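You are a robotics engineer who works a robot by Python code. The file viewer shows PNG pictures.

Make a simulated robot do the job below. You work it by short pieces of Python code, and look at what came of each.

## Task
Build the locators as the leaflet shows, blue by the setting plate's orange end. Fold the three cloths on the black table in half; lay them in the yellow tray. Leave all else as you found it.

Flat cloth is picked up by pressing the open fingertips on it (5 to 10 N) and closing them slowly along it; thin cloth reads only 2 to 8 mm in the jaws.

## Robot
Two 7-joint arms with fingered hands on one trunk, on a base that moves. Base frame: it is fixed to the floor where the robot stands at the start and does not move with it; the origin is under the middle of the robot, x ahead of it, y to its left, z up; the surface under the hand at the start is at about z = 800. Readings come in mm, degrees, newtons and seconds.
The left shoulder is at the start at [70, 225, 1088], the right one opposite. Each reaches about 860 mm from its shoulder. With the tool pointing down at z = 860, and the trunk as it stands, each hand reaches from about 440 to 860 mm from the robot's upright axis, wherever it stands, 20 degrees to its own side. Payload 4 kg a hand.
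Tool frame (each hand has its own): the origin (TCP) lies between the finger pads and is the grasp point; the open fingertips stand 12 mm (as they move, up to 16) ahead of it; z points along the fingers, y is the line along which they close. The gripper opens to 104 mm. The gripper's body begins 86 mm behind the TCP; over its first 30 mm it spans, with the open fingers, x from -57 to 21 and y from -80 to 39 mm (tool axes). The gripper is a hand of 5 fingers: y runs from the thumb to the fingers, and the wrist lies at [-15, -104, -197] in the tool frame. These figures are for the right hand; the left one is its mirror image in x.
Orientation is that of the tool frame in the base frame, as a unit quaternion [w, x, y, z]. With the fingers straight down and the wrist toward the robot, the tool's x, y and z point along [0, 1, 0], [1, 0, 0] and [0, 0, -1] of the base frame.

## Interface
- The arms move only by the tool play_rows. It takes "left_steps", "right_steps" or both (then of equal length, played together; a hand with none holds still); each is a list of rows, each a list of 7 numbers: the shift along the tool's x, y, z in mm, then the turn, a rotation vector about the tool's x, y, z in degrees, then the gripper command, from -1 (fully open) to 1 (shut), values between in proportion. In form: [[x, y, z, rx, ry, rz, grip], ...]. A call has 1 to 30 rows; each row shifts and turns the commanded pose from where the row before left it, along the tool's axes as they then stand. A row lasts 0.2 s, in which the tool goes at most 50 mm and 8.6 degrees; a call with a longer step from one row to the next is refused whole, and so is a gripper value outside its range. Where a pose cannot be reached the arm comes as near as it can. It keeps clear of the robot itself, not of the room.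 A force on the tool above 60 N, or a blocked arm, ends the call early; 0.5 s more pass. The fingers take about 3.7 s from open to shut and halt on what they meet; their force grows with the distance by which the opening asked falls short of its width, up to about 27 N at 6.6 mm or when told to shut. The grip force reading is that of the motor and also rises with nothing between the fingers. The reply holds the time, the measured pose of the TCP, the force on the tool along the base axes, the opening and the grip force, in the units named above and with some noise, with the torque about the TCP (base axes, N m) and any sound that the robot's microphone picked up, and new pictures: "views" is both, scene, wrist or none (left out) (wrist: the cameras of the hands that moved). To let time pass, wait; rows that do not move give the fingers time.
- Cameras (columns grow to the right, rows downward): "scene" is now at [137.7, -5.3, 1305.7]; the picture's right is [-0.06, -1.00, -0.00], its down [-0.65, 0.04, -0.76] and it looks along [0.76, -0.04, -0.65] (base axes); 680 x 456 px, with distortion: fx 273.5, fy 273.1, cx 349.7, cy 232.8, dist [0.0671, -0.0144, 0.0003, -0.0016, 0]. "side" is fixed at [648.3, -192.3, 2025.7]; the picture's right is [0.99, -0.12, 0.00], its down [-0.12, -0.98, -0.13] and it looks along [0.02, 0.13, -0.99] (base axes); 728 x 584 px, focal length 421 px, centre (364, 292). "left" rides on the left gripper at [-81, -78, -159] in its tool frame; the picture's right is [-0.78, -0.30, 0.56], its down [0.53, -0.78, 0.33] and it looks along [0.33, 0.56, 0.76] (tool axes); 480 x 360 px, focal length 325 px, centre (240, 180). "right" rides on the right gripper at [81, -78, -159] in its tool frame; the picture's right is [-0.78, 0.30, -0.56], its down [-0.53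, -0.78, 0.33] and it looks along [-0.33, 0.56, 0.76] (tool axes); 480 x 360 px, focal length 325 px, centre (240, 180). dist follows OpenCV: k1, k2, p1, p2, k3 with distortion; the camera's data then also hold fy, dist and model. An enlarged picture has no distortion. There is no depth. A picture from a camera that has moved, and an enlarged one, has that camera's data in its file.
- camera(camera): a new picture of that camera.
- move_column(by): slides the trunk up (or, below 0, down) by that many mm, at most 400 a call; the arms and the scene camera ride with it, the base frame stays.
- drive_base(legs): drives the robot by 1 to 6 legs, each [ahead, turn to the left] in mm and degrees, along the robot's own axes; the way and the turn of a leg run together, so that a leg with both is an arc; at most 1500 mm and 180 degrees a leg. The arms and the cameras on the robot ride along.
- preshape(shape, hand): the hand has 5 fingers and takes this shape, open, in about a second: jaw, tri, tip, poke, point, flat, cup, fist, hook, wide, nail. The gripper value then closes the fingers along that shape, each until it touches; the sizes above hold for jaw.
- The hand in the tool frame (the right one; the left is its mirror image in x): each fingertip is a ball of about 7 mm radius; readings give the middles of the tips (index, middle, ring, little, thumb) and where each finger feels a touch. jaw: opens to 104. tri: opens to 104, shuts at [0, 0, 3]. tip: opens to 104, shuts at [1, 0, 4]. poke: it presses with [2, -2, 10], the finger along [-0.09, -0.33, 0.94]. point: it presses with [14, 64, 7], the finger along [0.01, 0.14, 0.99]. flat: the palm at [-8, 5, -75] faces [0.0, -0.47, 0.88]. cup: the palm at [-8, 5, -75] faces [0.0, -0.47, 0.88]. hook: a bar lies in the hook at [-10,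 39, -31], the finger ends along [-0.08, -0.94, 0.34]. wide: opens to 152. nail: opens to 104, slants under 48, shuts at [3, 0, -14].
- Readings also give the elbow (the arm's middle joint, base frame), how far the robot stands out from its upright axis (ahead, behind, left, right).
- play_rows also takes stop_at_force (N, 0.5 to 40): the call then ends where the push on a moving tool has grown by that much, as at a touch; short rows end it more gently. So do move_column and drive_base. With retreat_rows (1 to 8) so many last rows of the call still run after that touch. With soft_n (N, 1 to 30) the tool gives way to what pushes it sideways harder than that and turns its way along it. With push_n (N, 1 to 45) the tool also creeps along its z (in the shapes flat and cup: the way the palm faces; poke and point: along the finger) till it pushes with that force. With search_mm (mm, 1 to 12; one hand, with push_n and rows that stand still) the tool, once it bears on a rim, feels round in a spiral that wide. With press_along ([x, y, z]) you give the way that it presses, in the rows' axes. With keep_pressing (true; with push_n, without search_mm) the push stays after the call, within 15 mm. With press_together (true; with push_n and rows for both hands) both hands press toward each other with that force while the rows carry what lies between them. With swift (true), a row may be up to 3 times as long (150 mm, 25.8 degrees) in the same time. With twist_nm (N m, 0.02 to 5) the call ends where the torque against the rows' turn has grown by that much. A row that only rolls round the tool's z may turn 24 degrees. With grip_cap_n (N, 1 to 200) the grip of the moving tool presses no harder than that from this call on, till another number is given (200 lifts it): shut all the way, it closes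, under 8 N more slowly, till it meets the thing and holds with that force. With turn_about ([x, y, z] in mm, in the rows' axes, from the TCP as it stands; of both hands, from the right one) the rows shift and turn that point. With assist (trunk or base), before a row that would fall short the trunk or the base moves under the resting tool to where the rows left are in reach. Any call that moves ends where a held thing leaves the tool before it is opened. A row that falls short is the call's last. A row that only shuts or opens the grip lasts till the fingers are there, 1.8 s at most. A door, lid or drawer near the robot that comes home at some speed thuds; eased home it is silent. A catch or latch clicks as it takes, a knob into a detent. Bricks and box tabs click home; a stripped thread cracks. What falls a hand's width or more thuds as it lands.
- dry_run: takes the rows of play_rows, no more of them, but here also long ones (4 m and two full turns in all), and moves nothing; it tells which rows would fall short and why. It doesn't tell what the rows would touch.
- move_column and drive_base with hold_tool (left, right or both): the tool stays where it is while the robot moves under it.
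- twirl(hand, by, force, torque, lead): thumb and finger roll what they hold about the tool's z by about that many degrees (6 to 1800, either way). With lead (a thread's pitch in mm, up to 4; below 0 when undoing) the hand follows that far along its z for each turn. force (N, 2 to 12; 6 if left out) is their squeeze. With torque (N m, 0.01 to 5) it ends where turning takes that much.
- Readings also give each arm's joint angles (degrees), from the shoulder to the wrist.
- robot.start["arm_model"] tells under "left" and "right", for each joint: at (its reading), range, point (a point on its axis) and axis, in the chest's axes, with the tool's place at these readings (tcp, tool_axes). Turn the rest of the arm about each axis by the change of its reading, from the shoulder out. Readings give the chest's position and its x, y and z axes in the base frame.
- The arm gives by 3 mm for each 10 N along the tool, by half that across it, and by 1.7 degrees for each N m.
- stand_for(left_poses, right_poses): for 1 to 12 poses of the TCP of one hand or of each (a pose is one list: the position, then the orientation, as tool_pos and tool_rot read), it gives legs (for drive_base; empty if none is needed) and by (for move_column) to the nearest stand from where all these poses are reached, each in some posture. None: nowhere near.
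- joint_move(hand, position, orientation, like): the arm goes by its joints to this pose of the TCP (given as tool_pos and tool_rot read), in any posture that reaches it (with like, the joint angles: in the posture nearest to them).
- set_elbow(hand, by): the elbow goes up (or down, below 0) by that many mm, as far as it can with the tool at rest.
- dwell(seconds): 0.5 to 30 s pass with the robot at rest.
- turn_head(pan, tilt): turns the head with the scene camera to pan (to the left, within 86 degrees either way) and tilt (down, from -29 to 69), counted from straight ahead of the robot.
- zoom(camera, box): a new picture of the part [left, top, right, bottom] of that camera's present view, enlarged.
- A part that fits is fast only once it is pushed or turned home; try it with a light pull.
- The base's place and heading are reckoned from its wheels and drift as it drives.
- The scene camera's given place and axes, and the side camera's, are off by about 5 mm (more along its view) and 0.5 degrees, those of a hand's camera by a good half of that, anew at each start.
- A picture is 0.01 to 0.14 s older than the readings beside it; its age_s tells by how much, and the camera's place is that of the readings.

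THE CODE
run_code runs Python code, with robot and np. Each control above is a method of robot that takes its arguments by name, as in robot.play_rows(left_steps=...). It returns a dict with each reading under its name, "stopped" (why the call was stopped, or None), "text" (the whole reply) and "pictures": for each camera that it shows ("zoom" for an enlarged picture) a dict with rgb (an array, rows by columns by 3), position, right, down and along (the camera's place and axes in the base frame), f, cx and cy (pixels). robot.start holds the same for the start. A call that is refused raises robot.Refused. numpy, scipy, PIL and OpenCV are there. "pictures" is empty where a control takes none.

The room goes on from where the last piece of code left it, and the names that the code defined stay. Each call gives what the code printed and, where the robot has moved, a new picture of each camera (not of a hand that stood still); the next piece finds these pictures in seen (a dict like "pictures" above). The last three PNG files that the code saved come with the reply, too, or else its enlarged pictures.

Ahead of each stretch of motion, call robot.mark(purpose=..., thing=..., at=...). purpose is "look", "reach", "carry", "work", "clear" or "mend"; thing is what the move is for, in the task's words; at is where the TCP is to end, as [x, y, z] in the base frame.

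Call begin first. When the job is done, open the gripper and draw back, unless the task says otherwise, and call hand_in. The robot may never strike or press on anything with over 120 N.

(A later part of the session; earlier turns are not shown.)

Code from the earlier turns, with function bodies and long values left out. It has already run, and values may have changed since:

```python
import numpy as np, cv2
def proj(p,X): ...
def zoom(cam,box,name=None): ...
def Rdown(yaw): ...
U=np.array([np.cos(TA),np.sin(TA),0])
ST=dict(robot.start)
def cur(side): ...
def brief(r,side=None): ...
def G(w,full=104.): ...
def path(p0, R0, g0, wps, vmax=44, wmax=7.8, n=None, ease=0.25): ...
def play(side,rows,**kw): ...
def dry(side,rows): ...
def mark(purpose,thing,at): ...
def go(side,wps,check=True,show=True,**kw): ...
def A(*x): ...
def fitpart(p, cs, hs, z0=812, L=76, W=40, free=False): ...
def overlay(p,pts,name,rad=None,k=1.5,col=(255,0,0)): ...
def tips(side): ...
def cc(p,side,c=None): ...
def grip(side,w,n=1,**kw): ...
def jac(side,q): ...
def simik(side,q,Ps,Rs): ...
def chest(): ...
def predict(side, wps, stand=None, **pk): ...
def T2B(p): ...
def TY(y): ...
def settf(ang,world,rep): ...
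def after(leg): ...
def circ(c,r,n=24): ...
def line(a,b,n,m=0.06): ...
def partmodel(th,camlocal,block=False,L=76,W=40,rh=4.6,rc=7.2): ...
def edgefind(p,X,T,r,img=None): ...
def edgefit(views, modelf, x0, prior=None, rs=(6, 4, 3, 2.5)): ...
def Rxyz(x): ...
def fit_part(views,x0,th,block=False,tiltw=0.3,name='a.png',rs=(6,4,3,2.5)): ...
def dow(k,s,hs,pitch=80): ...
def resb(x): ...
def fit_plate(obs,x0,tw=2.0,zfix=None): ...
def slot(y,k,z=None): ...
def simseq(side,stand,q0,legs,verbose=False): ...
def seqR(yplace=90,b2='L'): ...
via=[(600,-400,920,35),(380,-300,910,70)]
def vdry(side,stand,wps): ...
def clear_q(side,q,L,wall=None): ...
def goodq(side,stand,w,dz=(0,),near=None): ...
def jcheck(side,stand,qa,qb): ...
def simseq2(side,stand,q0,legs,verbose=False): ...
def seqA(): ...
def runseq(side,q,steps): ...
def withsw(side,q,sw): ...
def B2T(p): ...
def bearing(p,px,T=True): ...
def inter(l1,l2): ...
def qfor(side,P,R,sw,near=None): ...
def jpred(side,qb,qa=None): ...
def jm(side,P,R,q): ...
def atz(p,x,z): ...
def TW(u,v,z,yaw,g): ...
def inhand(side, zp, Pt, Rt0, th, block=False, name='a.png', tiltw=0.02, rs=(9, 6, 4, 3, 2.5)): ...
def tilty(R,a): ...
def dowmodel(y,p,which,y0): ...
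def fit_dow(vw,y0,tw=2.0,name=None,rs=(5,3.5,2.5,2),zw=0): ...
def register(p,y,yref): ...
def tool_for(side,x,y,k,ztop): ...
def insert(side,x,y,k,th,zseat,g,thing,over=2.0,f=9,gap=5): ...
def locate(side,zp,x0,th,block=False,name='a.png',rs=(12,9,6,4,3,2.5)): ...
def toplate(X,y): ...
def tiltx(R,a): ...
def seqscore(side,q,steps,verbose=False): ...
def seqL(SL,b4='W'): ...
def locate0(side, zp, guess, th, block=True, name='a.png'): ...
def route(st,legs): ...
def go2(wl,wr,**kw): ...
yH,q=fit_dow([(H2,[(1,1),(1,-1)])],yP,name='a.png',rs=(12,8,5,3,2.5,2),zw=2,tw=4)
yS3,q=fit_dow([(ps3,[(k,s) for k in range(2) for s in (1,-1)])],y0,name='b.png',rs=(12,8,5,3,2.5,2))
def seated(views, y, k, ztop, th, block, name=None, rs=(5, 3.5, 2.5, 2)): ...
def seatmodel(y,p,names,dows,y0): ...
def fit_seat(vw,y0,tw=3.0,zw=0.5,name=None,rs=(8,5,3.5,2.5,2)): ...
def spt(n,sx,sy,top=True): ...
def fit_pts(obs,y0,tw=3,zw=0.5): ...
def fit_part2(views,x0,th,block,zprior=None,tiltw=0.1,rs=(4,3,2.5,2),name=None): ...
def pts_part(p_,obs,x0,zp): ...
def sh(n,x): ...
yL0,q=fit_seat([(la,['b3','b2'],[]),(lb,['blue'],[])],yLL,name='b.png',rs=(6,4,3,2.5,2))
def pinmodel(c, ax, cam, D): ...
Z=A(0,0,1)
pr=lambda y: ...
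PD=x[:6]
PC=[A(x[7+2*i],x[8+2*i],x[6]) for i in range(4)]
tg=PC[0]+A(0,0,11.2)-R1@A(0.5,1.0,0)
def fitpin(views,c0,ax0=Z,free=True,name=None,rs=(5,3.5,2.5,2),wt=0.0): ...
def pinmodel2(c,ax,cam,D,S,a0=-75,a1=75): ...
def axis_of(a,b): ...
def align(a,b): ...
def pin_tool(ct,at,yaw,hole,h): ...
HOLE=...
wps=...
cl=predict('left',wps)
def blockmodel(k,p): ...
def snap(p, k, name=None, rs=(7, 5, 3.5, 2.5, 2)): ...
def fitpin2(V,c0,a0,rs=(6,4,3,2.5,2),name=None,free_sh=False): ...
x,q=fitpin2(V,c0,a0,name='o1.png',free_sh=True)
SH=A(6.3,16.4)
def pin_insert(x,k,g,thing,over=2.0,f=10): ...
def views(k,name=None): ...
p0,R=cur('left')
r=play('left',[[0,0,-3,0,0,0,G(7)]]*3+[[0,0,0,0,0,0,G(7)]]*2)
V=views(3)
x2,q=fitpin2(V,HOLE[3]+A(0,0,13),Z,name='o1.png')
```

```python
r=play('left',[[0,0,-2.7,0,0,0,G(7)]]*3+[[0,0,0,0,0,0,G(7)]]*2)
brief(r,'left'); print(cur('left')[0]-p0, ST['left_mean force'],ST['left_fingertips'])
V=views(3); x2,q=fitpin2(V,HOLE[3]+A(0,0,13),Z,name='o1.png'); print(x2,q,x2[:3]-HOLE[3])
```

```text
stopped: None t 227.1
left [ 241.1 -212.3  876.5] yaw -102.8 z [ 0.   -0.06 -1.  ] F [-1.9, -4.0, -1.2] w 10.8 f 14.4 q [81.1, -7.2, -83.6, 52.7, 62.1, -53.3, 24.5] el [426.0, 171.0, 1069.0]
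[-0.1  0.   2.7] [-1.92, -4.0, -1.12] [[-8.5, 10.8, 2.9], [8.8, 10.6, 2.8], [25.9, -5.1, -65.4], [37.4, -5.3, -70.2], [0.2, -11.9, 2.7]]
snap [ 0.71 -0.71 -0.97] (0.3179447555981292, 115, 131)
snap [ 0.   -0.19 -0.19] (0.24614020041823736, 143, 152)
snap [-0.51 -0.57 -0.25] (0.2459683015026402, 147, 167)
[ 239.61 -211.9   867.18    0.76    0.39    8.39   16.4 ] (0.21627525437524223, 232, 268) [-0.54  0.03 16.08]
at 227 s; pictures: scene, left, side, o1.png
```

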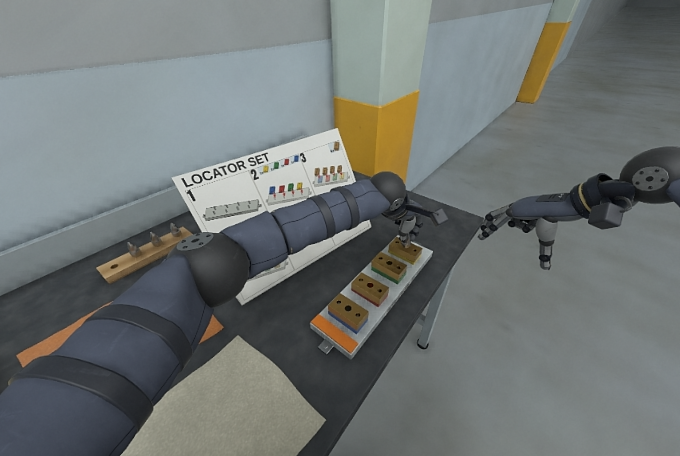

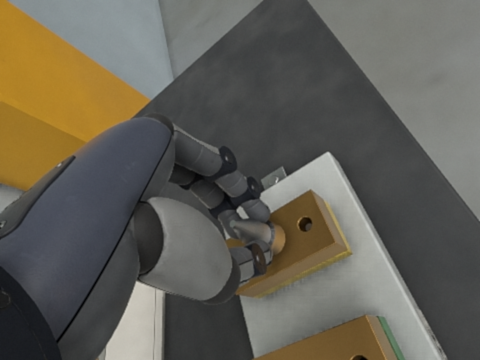

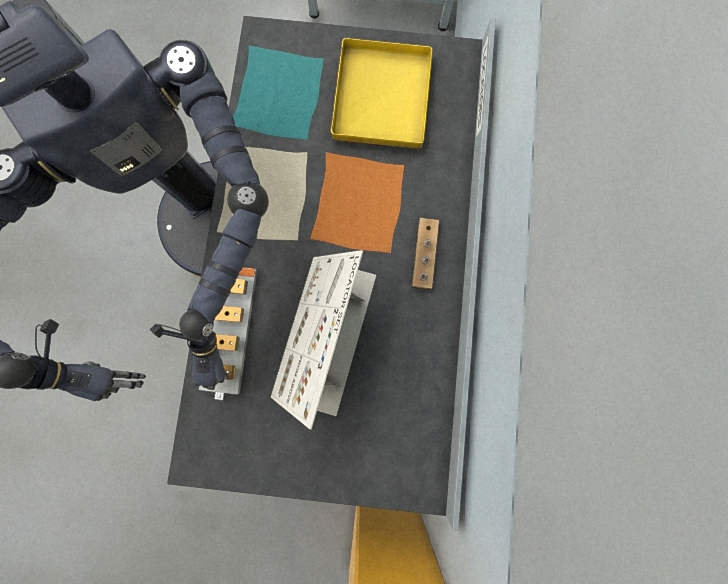

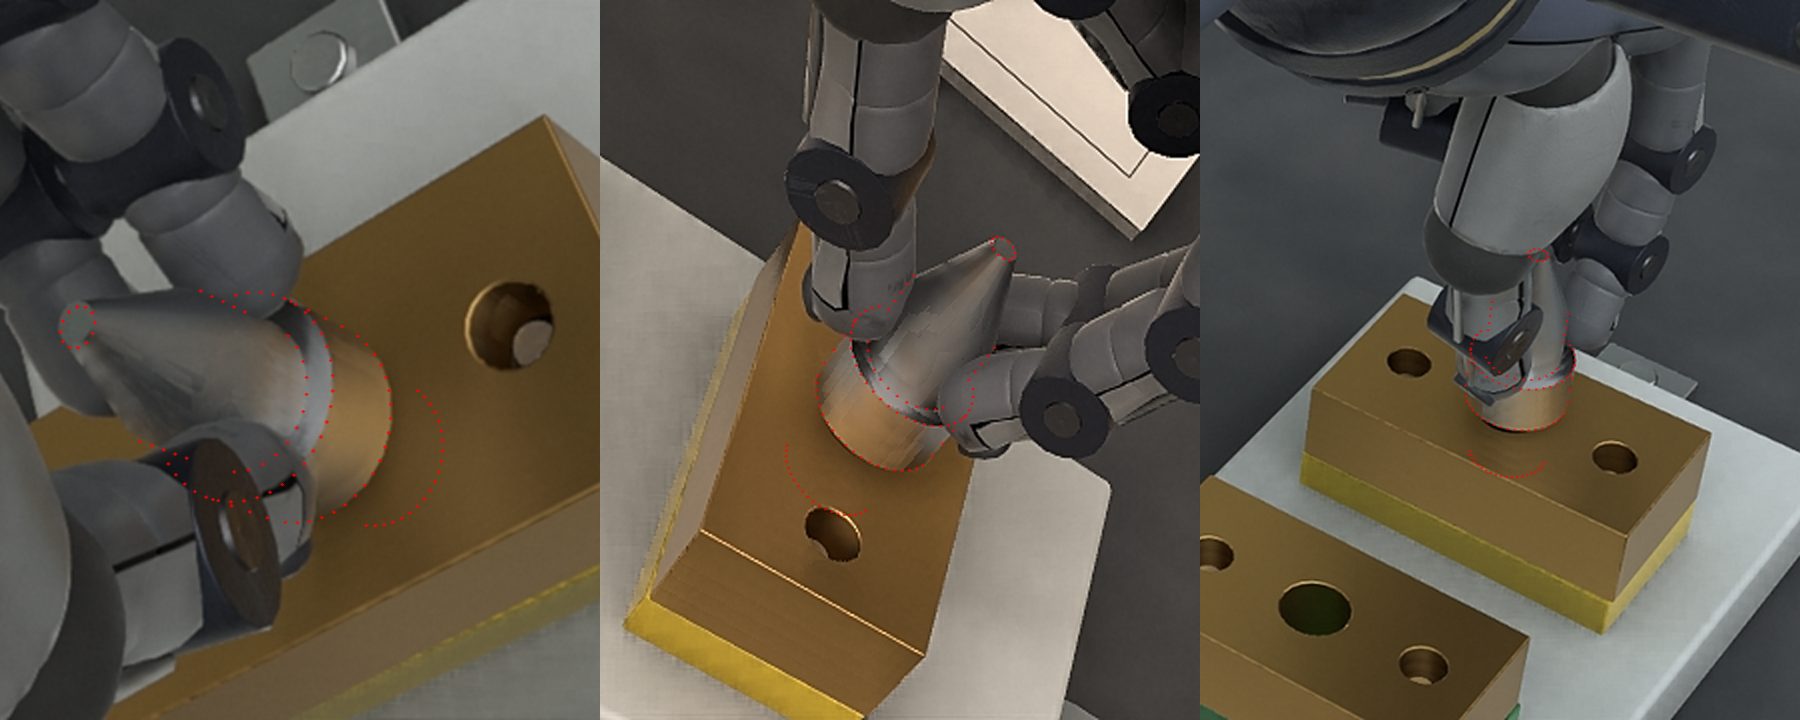

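```python
p,R=cur('left'); g=G(7)
mark('work','first locator pin',p-A(0,0,4.3))
r=go('left',[(p+A(0.4,0,14),R,g)],vmax=8)
r=go('left',[(p+A(0.4,0,8),R,g),(p+A(0.4,0,-5.5),R,g)],vmax=5,stop_at_force=10)
p1,_=cur('left')
if p1[2]<p[2]-3:
    r=play('left',[[0,0,0,0,0,0,g]]*6,push_n=35); brief(r,'left'); print(ST['left_fingertips'],ST['left_touch']); print([l for l in r['text'].split('\n') if not l.startswith(('left','right'))])
V=views(3); x2,q=fitpin2(V,HOLE[3]+A(0,0,12),Z,name='o1.png'); print(x2,q,x2[:3]-HOLE[3])
```

```text
3 rows
stopped: None t 228.2
left [ 241.9 -211.8  890.1] yaw -102.8 z [ 0.   -0.06 -1.  ] F [-1.9, -3.0, -3.1] w 9.5 f 11.5 q [82.1, -6.9, -82.8, 53.5, 62.6, -54.6, 24.3] el [429.0, 171.0, 1075.0]
6 rows
stopped: None t 229.9
left [ 240.6 -212.3  872.1] yaw -102.8 z [ 0.   -0.06 -1.  ] F [-1.0, -2.6, 0.7] w 10.8 f 14.4 q [80.4, -7.4, -83.3, 52.5, 61.3, -53.1, 24.4] el [426.0, 171.0, 1066.0]
stopped: None t 231.6
left [ 239.4 -213.6  869.9] yaw -102.9 z [-0.   -0.08 -1.  ] F [2.6, 2.9, 33.0] w 11.7 f 17.7 q [79.5, -8.0, -83.1, 51.1, 60.4, -51.4, 23.7] el [422.0, 171.0, 1061.0]
[[-7.7, 10.5, 3.1], [10.2, 8.9, 1.8], [25.9, -5.1, -65.4], [37.4, -5.3, -70.2], [0.8, -11.3, 2.0]] [[-5.7, 6.5, 4.1], [6.4, 6.3, 6.4], None, None, [1.4, -7.7, 4.0]]
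['time_s: 231.6', 'trunk travel left (down, up): [-613.0, 327.0]', 'robot x, y, heading: [103.9, 441.8, -62.5]', 'stands out: [700.0, 270.0, 310.0, 600.0]', 'chest position: [100.9, 448.6, 1117.6]', 'chest axes: [[0.4588, -0.8885, 0.0049], [0.8886, 0.4588, -0.0018], [-0.0007, 0.0052, 1.0]]', 'head pan, tilt: [-3.4, 40.6]']
snap [ 0.47 -1.12 -1.71] (0.2622989841108913, 111, 131)
snap [-0.34  0.18  0.12] (0.4775977612031356, 144, 160)
snap [-0.87 -0.38 -0.11] (0.24761878146934163, 147, 164)
[ 239.58 -212.6   862.71   -0.01    0.15    6.28   16.39] (0.3136402262598732, 228, 275) [-0.56 -0.67 11.61]
at 232 s; pictures: scene, right, left, side, o1.png
```

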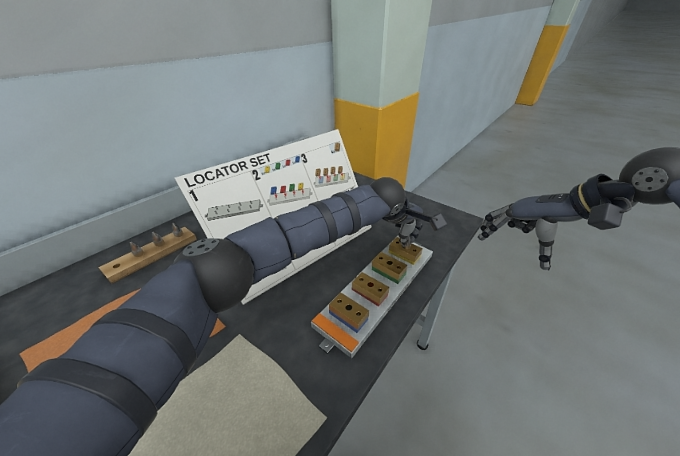

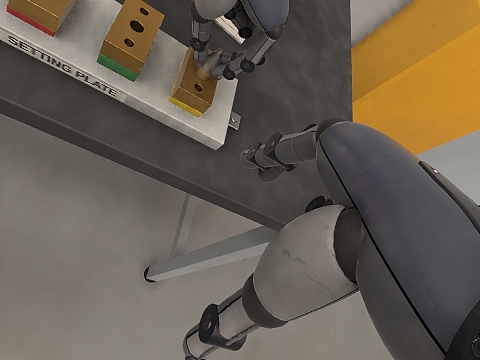

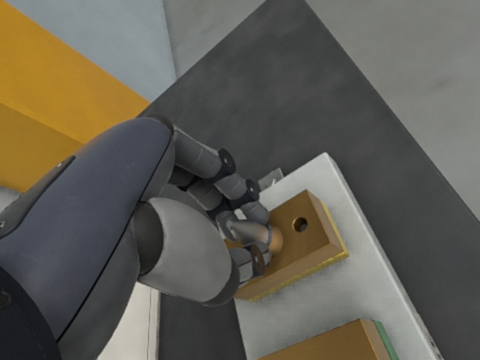

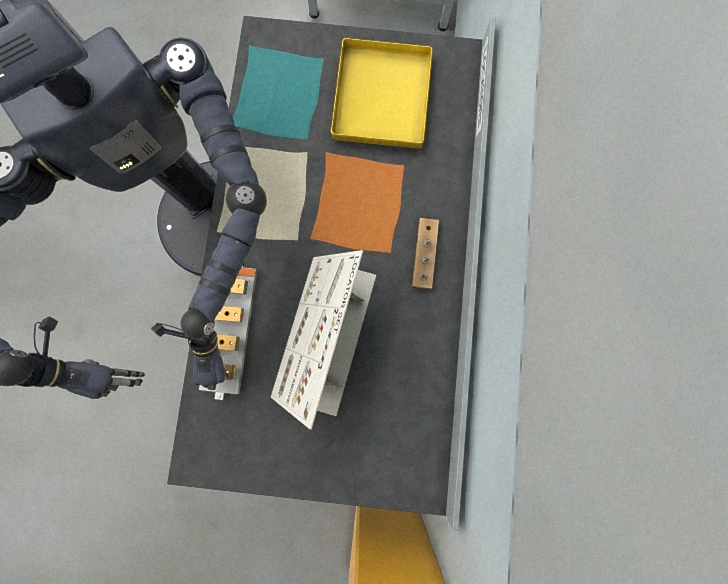

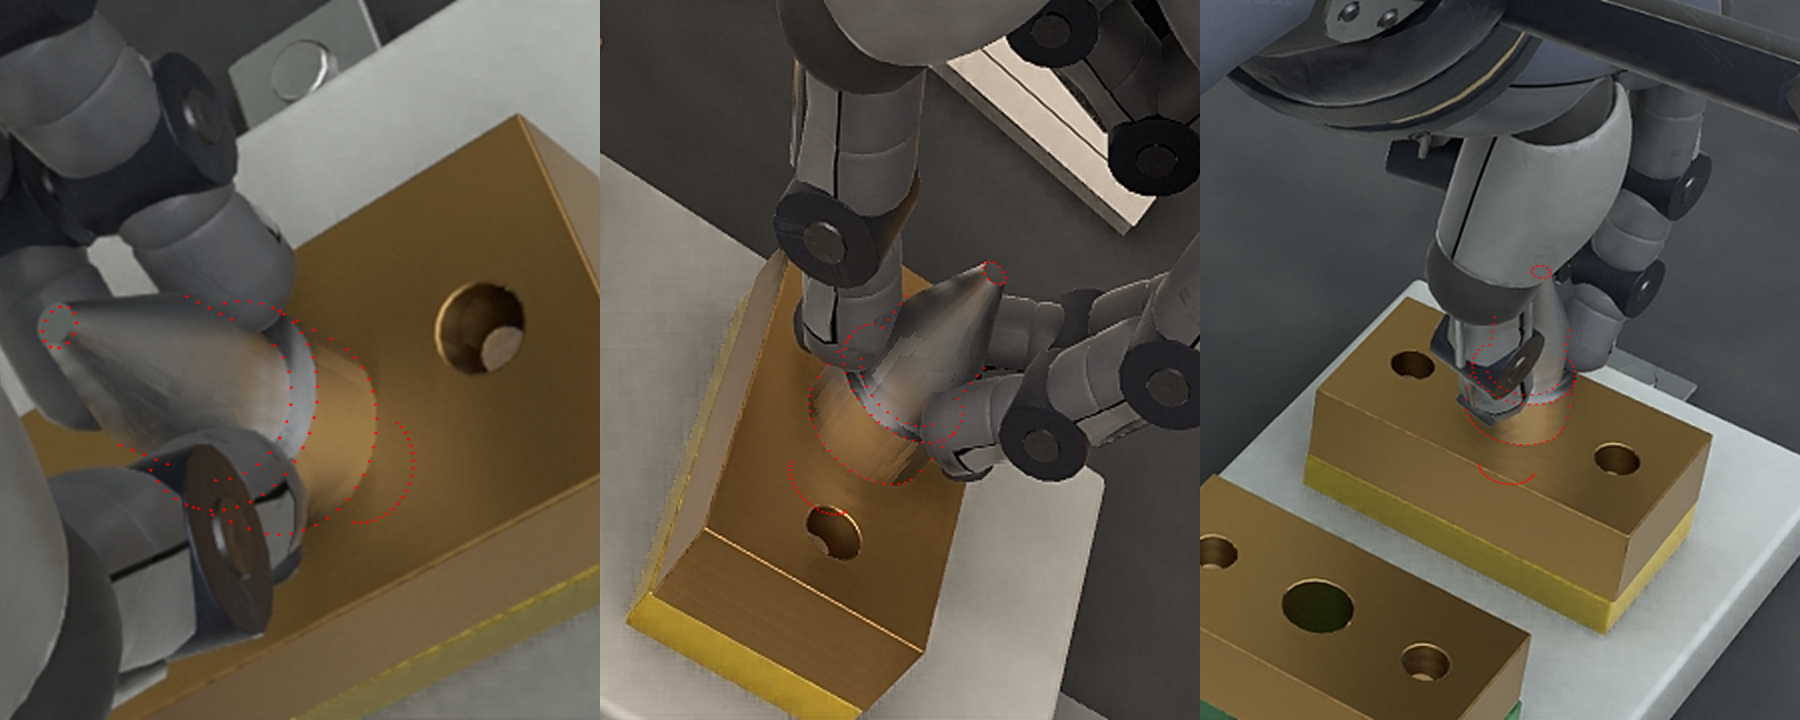

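```python
r=play('left',[[0,0,-5,0,0,0,g]]*5+[[0,0,-2,0,0,0,g]]+[[0,0,0,0,0,0,g]]*2)
brief(r,'left'); print(ST['left_mean force'],ST['left_fingertips'])
V=views(3); x2,q=fitpin2(V,HOLE[3]+A(0,0,13),Z,name='o1.png'); print(x2,q,x2[:3]-HOLE[3])
```

```text
stopped: None t 233.7
left [ 240.9 -212.7  874. ] yaw -102.8 z [ 0.   -0.06 -1.  ] F [-1.9, -1.4, -2.4] w 10.1 f 12.5 q [82.3, -7.1, -86.7, 52.6, 64.4, -51.5, 25.4] el [427.0, 170.0, 1075.0]
[-1.53, -1.19, -2.33] [[-9.4, 12.2, 3.5], [9.0, 9.7, 2.3], [25.9, -5.1, -65.4], [37.4, -5.3, -70.2], [0.1, -11.1, 2.6]]
snap [ 0.14 -1.07 -1.52] (0.4942503834329059, 114, 139)
snap [ 0.97 -0.82 -1.85] (0.2842002943353399, 131, 157)
snap [-1.07 -0.82 -0.23] (0.29576146190703834, 151, 167)
[ 239.91 -212.43  865.38    1.07   -1.75    6.31   16.4 ] (0.2789229719741182, 229, 266) [-0.23 -0.5  14.28]
at 234 s; pictures: scene, right, left, side, o1.png
```

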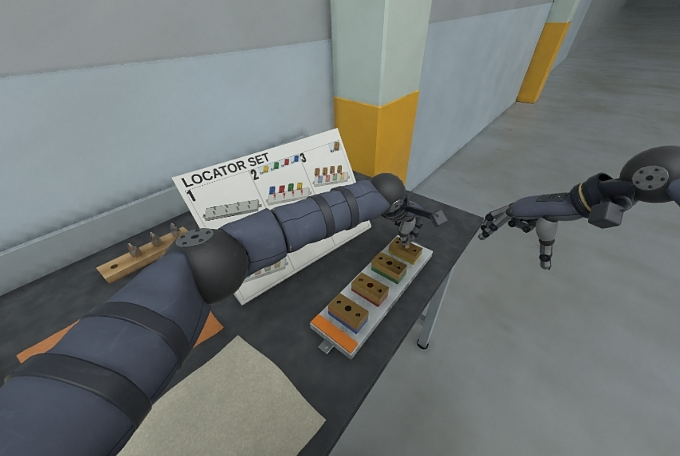

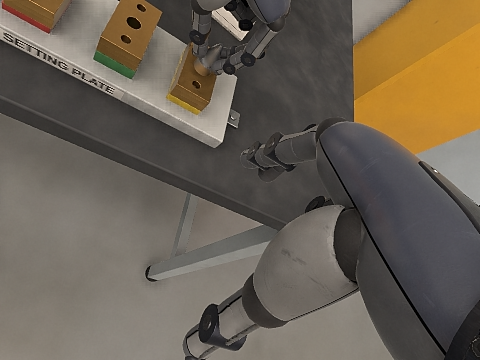

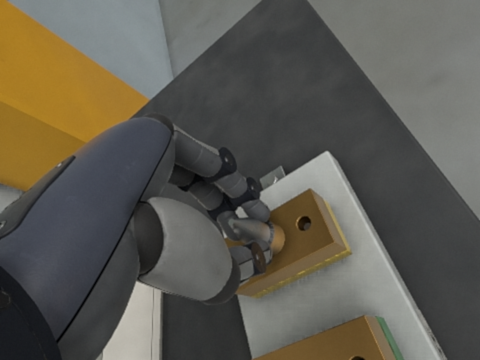

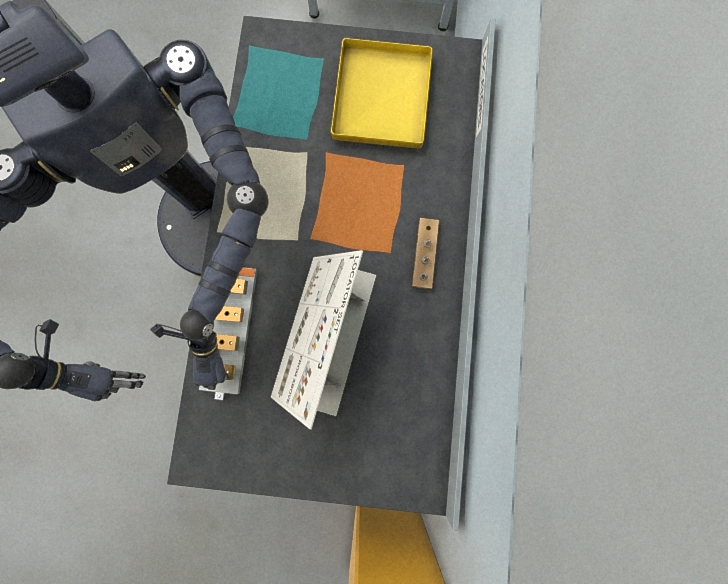

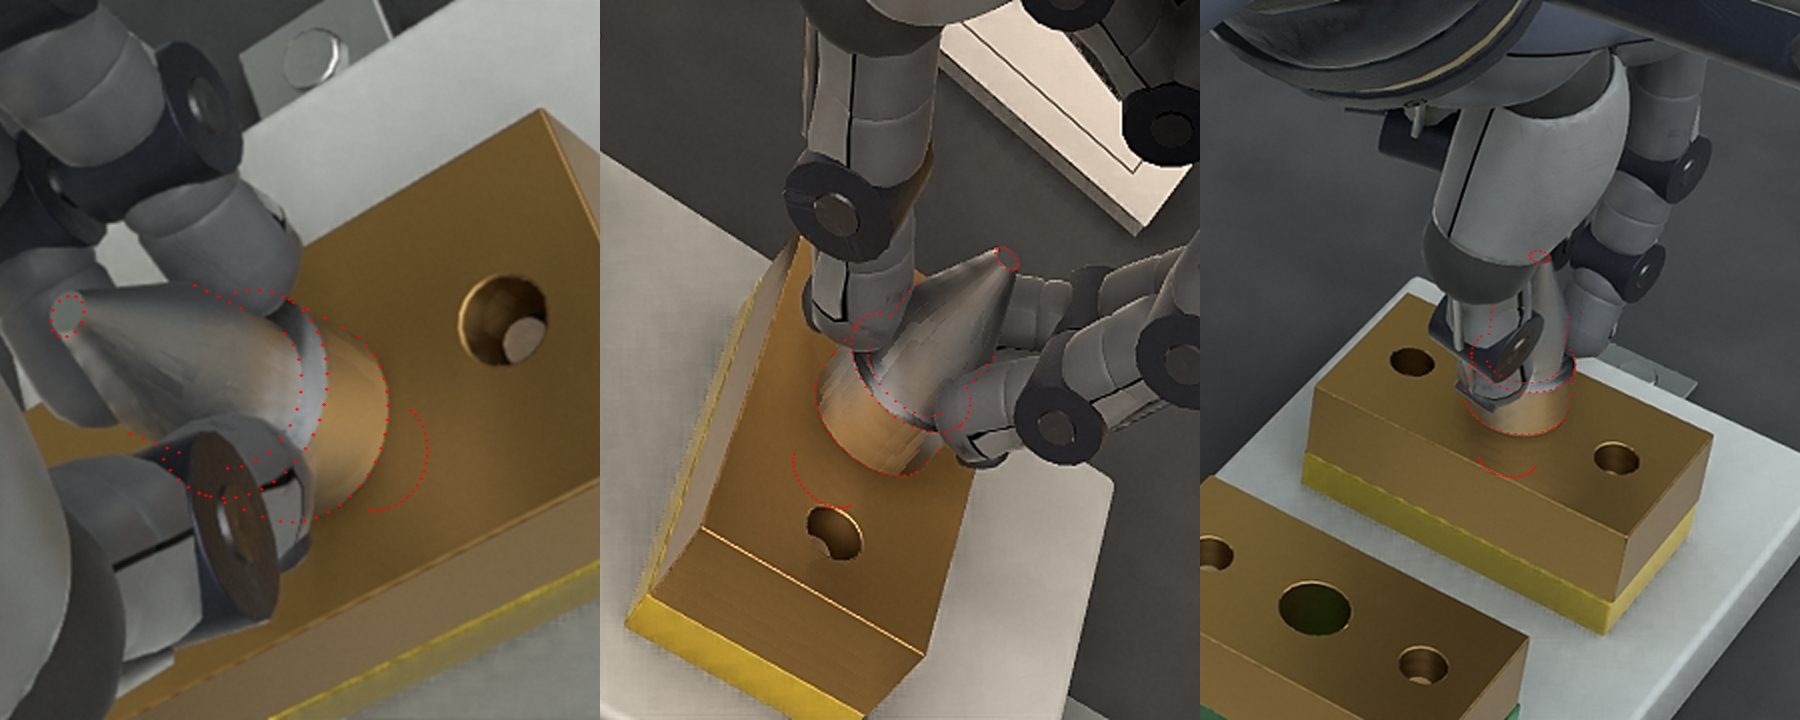

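```python
p,R=cur('left'); mark('work','first locator pin',p-A(0,0,2.5))
r=go('left',[(p+A(0.2,0.4,-3.2),R,g)],vmax=3,n=2)
p,R=cur('left'); mark('clear','first locator pin',p+A(0,0,50))
r=grip('left',34,1)
go_=G(38); Ry=Rdown(TY(-88)); RP=Rdown(-37.0)
up=[(p+A(0,0,25),R,G(36)),(A(p[0],p[1]+3,922),Ry,go_)]
r=go('left',up,vmax=22)
V=views(3); x2,q=fitpin2(V[1:],HOLE[3]+A(0,0,12),Z,name='o1.png'); print(x2,q,x2[:3]-HOLE[3])
zs_=register(zoom('scene',[85,215,205,295]),yS3,yL0); overlay(zs_,np.vstack([pinmodel(P+A(0,0,3),Z,zs_['position'],PD)[0] for P in PC[1:]]),'o2.png',k=1,rad=0.15)
```

```text
2 rows
stopped: None t 234.6
left [ 241.4 -212.2  871.6] yaw -102.8 z [ 0.   -0.06 -1.  ] F [-2.0, -2.6, -0.7] w 10.3 f 14.7 q [82.0, -7.0, -86.8, 52.9, 64.1, -51.2, 25.6] el [428.0, 171.0, 1074.0]
4 rows
stopped: None t 237.3
left [ 241.5 -208.9  922.8] yaw -102.7 z [-0.  0. -1.] F [-1.8, -2.6, -2.7] w 38.3 f 0.0 q [86.6, -8.7, -82.3, 49.6, 70.1, -59.1, 20.8] el [420.0, 166.0, 1101.0]
snap [ 0.17 -0.95 -1.32] (0.5056074404332078, 117, 138)
snap [-0.86  0.11  0.2 ] (0.4867339356949342, 147, 157)
snap [-1.28 -0.5  -0.08] (0.25278604896727896, 156, 164)
[ 239.76 -211.5   863.05   -0.09    0.07    6.3    16.4 ] (0.2228404169918779, 192, 204) [-0.38  0.42 11.95]
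at 237 s; pictures: scene, left, side, o1.png, o2.png
```

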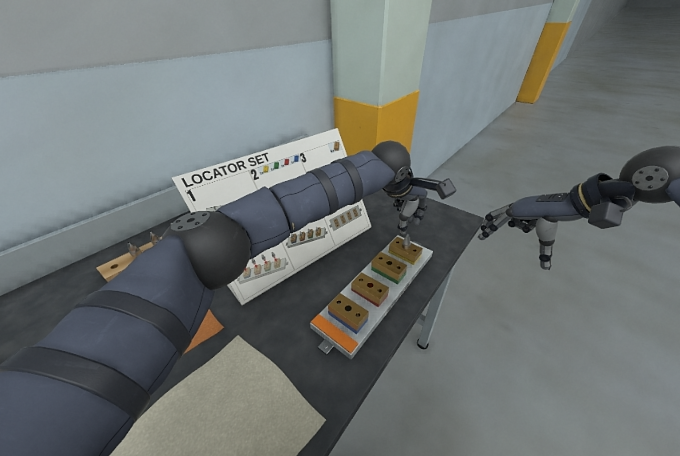

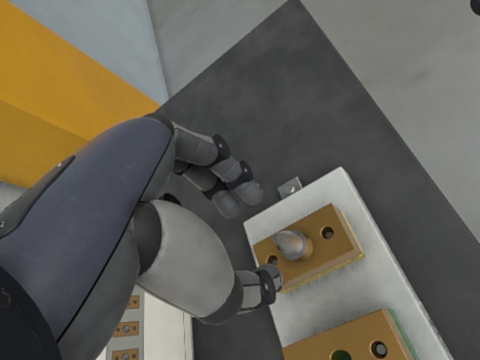

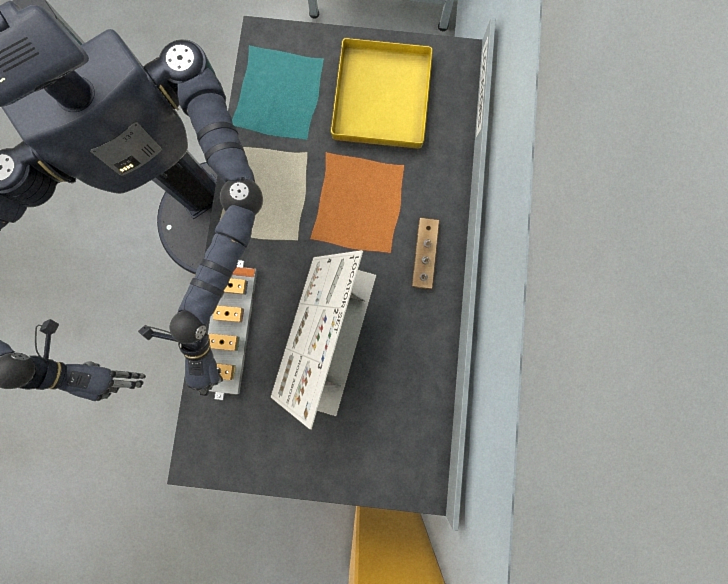

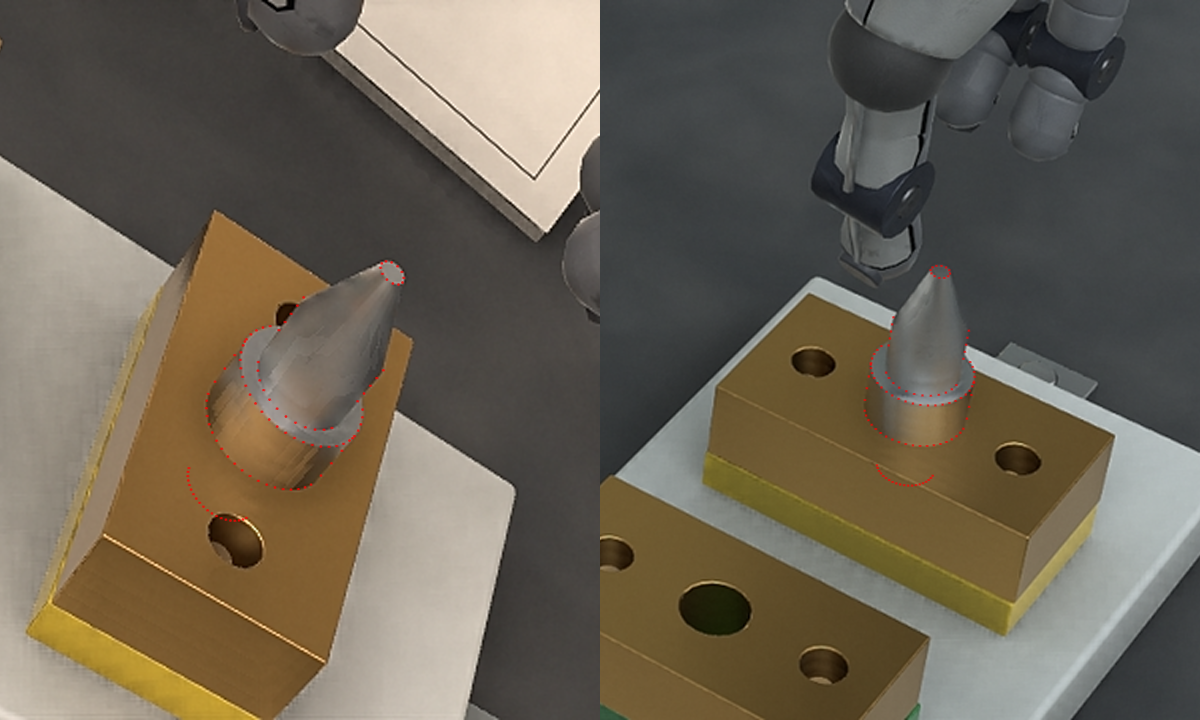

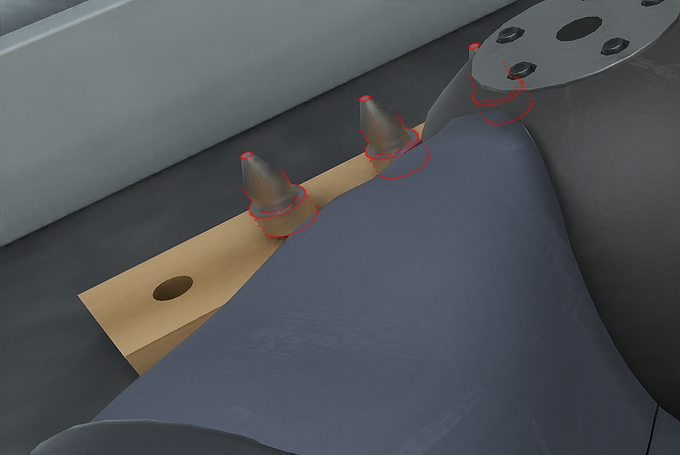

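```python
g=G(38)
def to_pin(i,yaw,via):
    RP=Rdown(yaw); tg=PC[i]+A(0,0,11.0)-RP@A(0.3,0.6,0)
    wps=via+[(tg+A(0,0,39),RP,G(38))]
    return wps,tg,RP
via=[TW(312,70,924,-84,g),TW(410,220,924,-70,g),TW(562,345,925,-50,g),TW(755,330,915,-28,g)]
wps,tg,RP=to_pin(1,-37.0,via)
cl=predict('left',wps)
def pin_look(i):
    pc=cc(robot.camera(camera='left')['pictures']['left'],'left'); u_=proj(pc,PC[i]+A(0,0,5))
    zq=cc(zoom('left',[u_[0]-60,u_[1]-45,u_[0]+60,u_[1]+45]),'left')
    c,ax,q=fitpin([zq],PC[i],free=False,name='o1.png',rs=(9,6,4,3,2)); print('pin',c,c-PC[i],q); return c
if cl[:,0].min()>35:
    mark('reach','second locator pin',tg); r=go('left',wps); c=pin_look(1)
```

```text
Traceback (most recent call last):
  File "code135", line 6, in <module>
    via=[TW(312,70,924,-84,g),TW(410,220,924,-70,g),TW(562,345,925,-50,g),TW(755,330,915,-28,g)]
         ~~^^^^^^^^^^^^^^^^^^
  File "code59", line 4, in TW
    def TW(u,v,z,yaw,g): return (T2B([u,v,z]),Rdown(TY(yaw)),g)
                                 ~~~^^^^^^^^^
  File "code33", line 15, in T2B
    def T2B(p): return Rz(TF[0])@xy(*p)+TF[1]
                                 ~~^^^^
  File "code10", line 4, in xy
    def xy(u,v,z): return u*U+v*V+np.array([0,0,z])
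                          ~~~^~~~
ValueError: operands could not be broadcast together with shapes (3,) (210,)
at 237 s; pictures: none, as the robot has not moved
```

```python
print(U); V=A(-U[1],U[0],0)
print(B2T(HOLE[0]),B2T(PC[0]))
import types
used={}
def names(co):
    s=set(co.co_names)
    for c_ in co.co_consts:
        if isinstance(c_,types.CodeType): s|=names(c_)
    return s
gl=dict(globals())
for n,f in gl.items():
    if isinstance(f,types.FunctionType) and f.__code__.co_filename.startswith('code'):
        for m in names(f.__code__):
            if m in gl and not callable(gl[m]) and not isinstance(gl[m],types.ModuleType): used.setdefault(m,[]).append(n)
for m,v in used.items(): print(m,type(gl[m]).__name__,getattr(gl[m],'shape',''),v[:7])
```

```text
[ 0.97 -0.23  0.  ]
[282.37  94.89 853.1 ] [825.12 331.87 837.41]
robot Robot <function Robot.__getattr__.<locals>.call at 0x7f0ed446e520> ['zoom', 'play', 'dry', 'mark', 'views', 'vdry', 'jm']
AM dict  ['fk']
V ndarray (3,) ['uv', 'xy']
U ndarray (3,) ['uv', 'xy']
Z0 dict  ['ik_all', 'predict', 'simseq']
LIM ndarray (7, 2) ['ik_all', 'simik', 'predict', 'simseq', 'simseq2', 'runseq', 'seqscore']
TRUNK tuple  ['evalpose', 'simseq', 'clear_q']
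LP ndarray (352, 3) ['evalpose', 'predict', 'simseq', 'jcheck', 'simseq2', 'runseq', 'jpred']
PARTS dict  ['report', 'partscore', 'detail']
SLOT list  ['report', 'partscore', 'detail']
TGT dict  ['partscore']
ST dict  ['upd', 'cur', 'brief', 'tips', 'chest', 'predict', 'qfor']
GR dict  ['play', 'go', 'predict', 'vdry', 'go2']
x ndarray (7,) ['fitpart', 'edgefit', 'fit_plate', 'fit_pts', 'pts_part']
CAL dict  ['cc']
TF list  ['T2B', 'TY', 'settf', 'B2T']
HOLE list  ['views', 'blockmodel', 'snap', 'pin_insert']
seen dict  ['views']
yL0 ndarray (6,) ['views', 'blockmodel']
yS3 ndarray (6,) ['views']
yH ndarray (6,) ['views']
bases dict  ['resb']
HS list  ['fit_plate', 'slot', 'dowmodel', 'insert', 'seated', 'seatmodel', 'spt']
COV list  ['dowmodel']
SEAT dict  ['seatmodel', 'spt', 'sh']
PD ndarray (6,) ['mf', 'fitpin', 'fitpin2', 'pin_insert']
Z ndarray (3,) ['pin_tool', 'pin_insert']
BY list  ['blockmodel']
SH ndarray (2,) ['fitpin2', 'pin_insert']
PC list  ['to_pin']
at 237 s; pictures: none, as the robot has not moved
```

```python
g=G(38)
via=[TW(312,70,924,-84,g),TW(410,220,924,-70,g),TW(562,345,925,-50,g),TW(755,330,915,-28,g)]
wps,tg,RP=to_pin(1,-37.0,via)
cl=predict('left',wps)
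def pin_look(i):
    pc=cc(robot.camera(camera='left')['pictures']['left'],'left'); u_=proj(pc,PC[i]+A(0,0,5))
    zq=cc(zoom('left',[u_[0]-60,u_[1]-45,u_[0]+60,u_[1]+45]),'left')
    c,ax,q=fitpin([zq],PC[i],free=False,name='o1.png',rs=(9,6,4,3,2)); print('pin',c,c-PC[i],q); return c
if cl[:,0].min()>35:
    mark('reach','second locator pin',tg); r=go('left',wps); c=pin_look(1)
```

```text
rows 21 hand clr 50 arm clr 125 jointmargin 11 err 0 elbowz 1094 q [ 83.  54. -83.  57.  65. -57.  36.] el [ 655.  414. 1094.]
21 rows
stopped: None t 242.0
left [872.   64.9 887.6] yaw -36.8 z [ 0.  0. -1.] F [-1.7, -1.3, -1.5] w 38.5 f 0.0 q [82.9, 54.1, -83.4, 58.5, 64.8, -57.2, 36.6] el [656.0, 417.0, 1094.0]
pin [873.09  62.4  837.12] [ 0.17 -0.32 -0.29] (0.026711314582331835, 92, 94)
at 242 s; pictures: scene, left, side, o1.png
```

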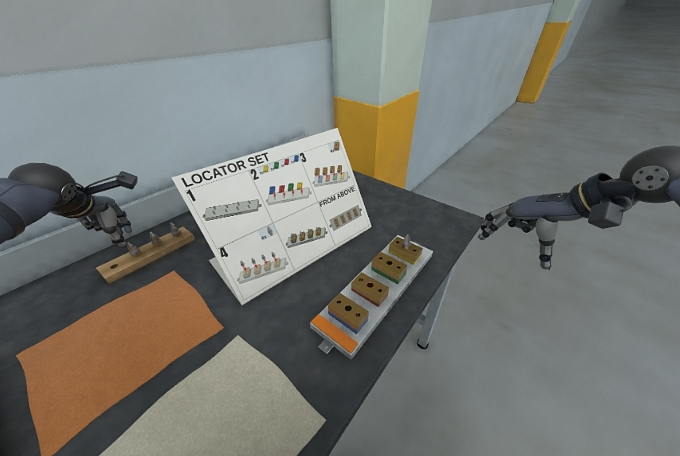

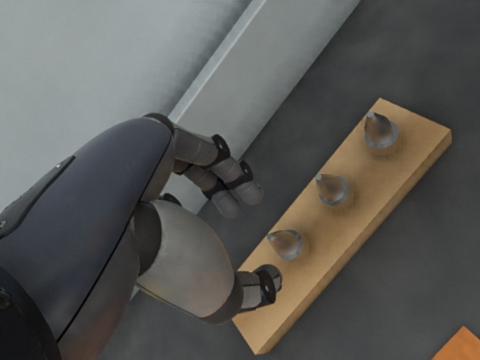

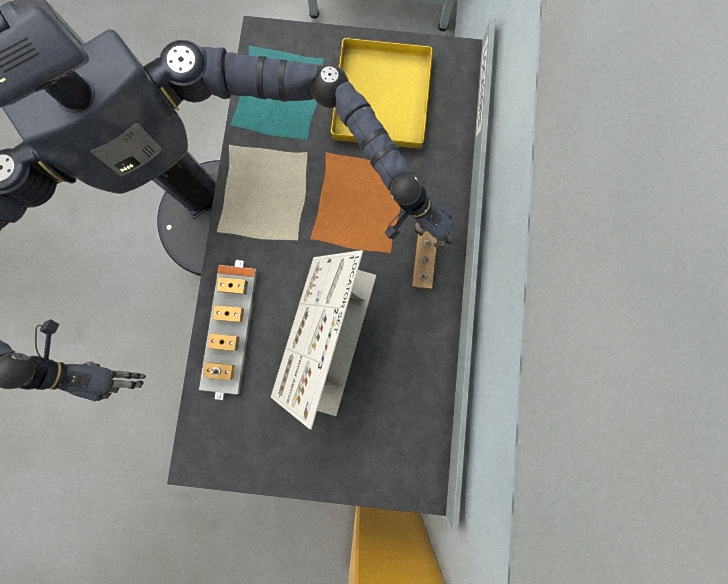

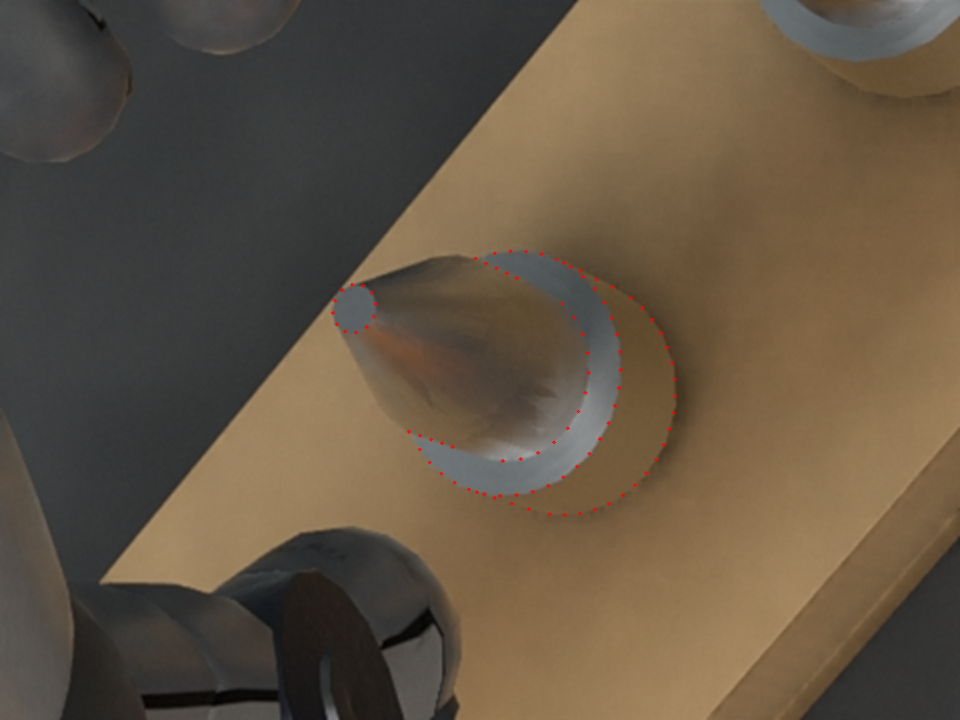

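```python
def pin_pick(c,RP,k,thing):
    tg=c+A(0,0,11.0)-RP@A(0.3,0.6,0)
    r=go('left',[(tg+A(0,0,18),RP,G(36)),(tg,RP,G(30))],vmax=12)
    p,R=cur('left'); ct=R.T@(c-p); print('pin in tool',ct)
    if np.hypot(*ct[:2])>2.5 or abs(ct[2]-11.2)>2: print('OFF'); return None
    r=grip('left',7,1,grip_cap_n=18); print(ST['left_gripper_width'],ST['left_finger_force'],ST['left_touch'])
    if sum(t is not None for t in ST['left_touch'])<3: print('TOUCH'); return None
    mark('carry',thing,HOLE[k]+A(0,0,48))
    p,R=cur('left')
    r=go('left',[(p+A(0,0,12),R,G(7)),(p+A(0,0,36),R,G(7))],vmax=10)
    zq=cc(zoom('left',[190,190,330,295]),'left'); p2,R2=cur('left')
    mf=lambda x,p: pinmodel2(x[:3],axis_of(x[3],x[4]),p['position'],PD,SH)
    a0=R2@A(0,0.05,-1)
    x,q=edgefit([zq],mf,[*(p2+R2@A(0.3,0.7,ct[2]+0.2)),*np.degrees(a0[:2])],prior=lambda y:A(((R2.T@(y[:3]-p2))[2]-ct[2]-0.2)*5),rs=(8,5,3.5,2.5,2))
    overlay(zq,mf(x,zq)[0],'o1.png',k=2,rad=0.1)
    ct,at=R2.T@(x[:3]-p2),R2.T@axis_of(x[3],x[4]); print(ct,np.degrees(at),q,ST['left_touch']); return ct,at
res_=pin_pick(c,RP,2,'second locator pin')
```

```text
5 rows
stopped: None t 243.5
left [872.1  61.  847.6] yaw -36.8 z [-0. -0. -1.] F [-1.3, -0.8, -2.8] w 29.0 f 0.2 q [78.7, 52.5, -83.1, 55.8, 64.3, -52.8, 37.2] el [653.0, 410.0, 1077.0]
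pin in tool [ 1.76 -0.04 10.47]
10.1 15.6 [[-5.1, 6.7, 2.4], [6.2, 8.9, 3.9], None, None, [0.5, -5.9, 2.5]]
5 rows
stopped: None t 246.3
left [872.6  61.2 884.1] yaw -36.8 z [-0.   -0.01 -1.  ] F [-2.2, -2.3, -1.5] w 10.3 f 14.3 q [82.9, 53.4, -84.2, 57.1, 65.7, -56.2, 36.3] el [655.0, 412.0, 1094.0]
[ 0.83  1.09 10.67] [  0.89   1.65 -57.27] (0.3921638462817353, 56, 67) [[-3.6, 6.7, 3.3], [8.1, 8.8, 4.1], None, None, [0.6, -5.8, 1.4]]
at 246 s; pictures: scene, left, side, o1.png
```

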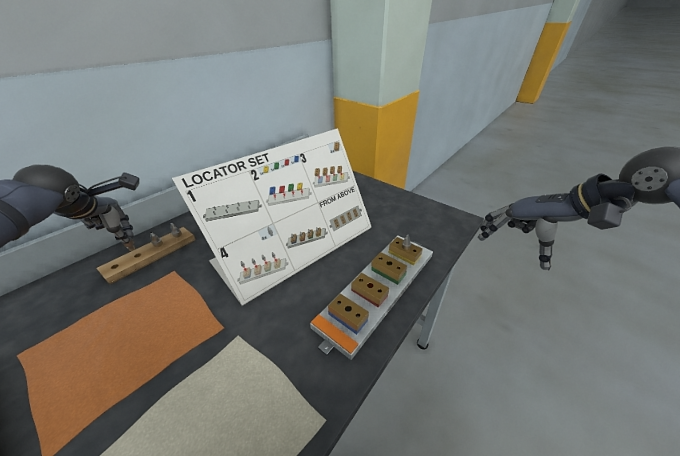

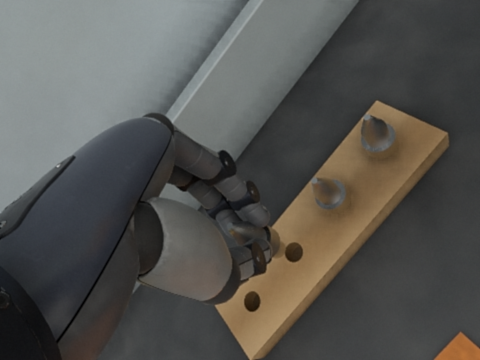

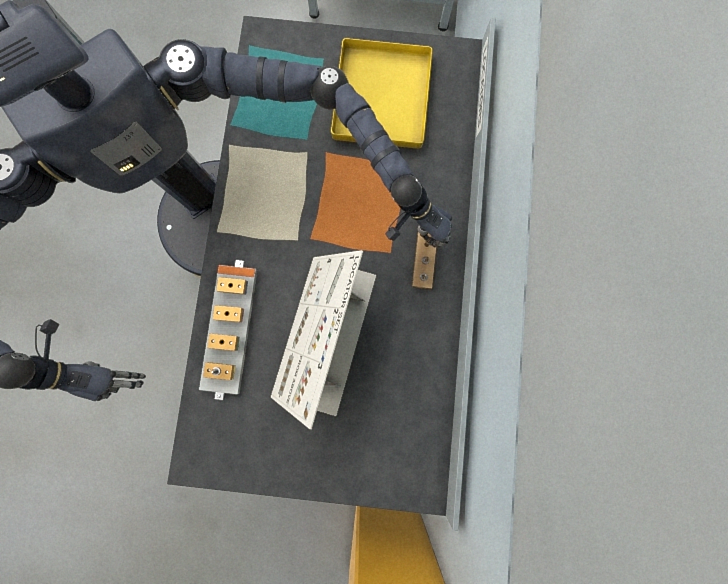

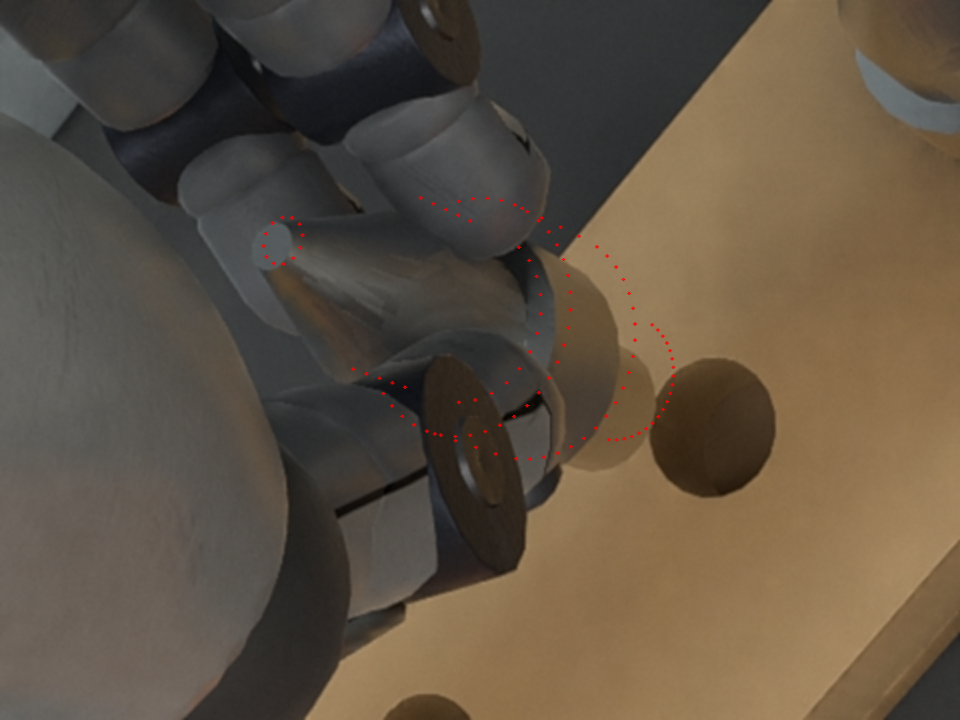

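```python
def pin_inhand(cz,name='o1.png'):
    zq=cc(zoom('left',[190,190,330,295]),'left'); p2,R2=cur('left'); best=None
    mf=lambda x,p: pinmodel2(x[:3],axis_of(x[3],x[4]),p['position'],PD,SH)
    for dx in (-1.5,0.3,2.2,3.5):
      for dy in (-0.5,1.2):
        for ty in (0.0,0.06):
            a0=R2@A(0,ty,-1)
            x,q=edgefit([zq],mf,[*(p2+R2@A(dx,dy,cz)),*np.degrees(a0[:2])],prior=lambda y:A(((R2.T@(y[:3]-p2))[2]-cz)*5),rs=(6,4,3,2))
            sc=q[1]-30*q[0]
            if best is None or sc>best[0]: best=(sc,x,q)
    _,x,q=best; overlay(zq,mf(x,zq)[0],name,k=2,rad=0.1)
    ct,at=R2.T@(x[:3]-p2),R2.T@axis_of(x[3],x[4]); print(ct,np.degrees(at),q); return ct,at
ct,at=pin_inhand(10.7); print(ST['left_fingertips'])
```

```text
[ 2.94  0.25 10.7 ] [ -0.98   3.69 -57.17] (0.14281410735363798, 89, 93)
[[-8.5, 8.7, 3.4], [10.8, 12.5, 4.1], [25.1, -3.8, -67.0], [36.8, -6.1, -70.9], [0.2, -11.4, 1.4]]
at 246 s; pictures: o1.png
```

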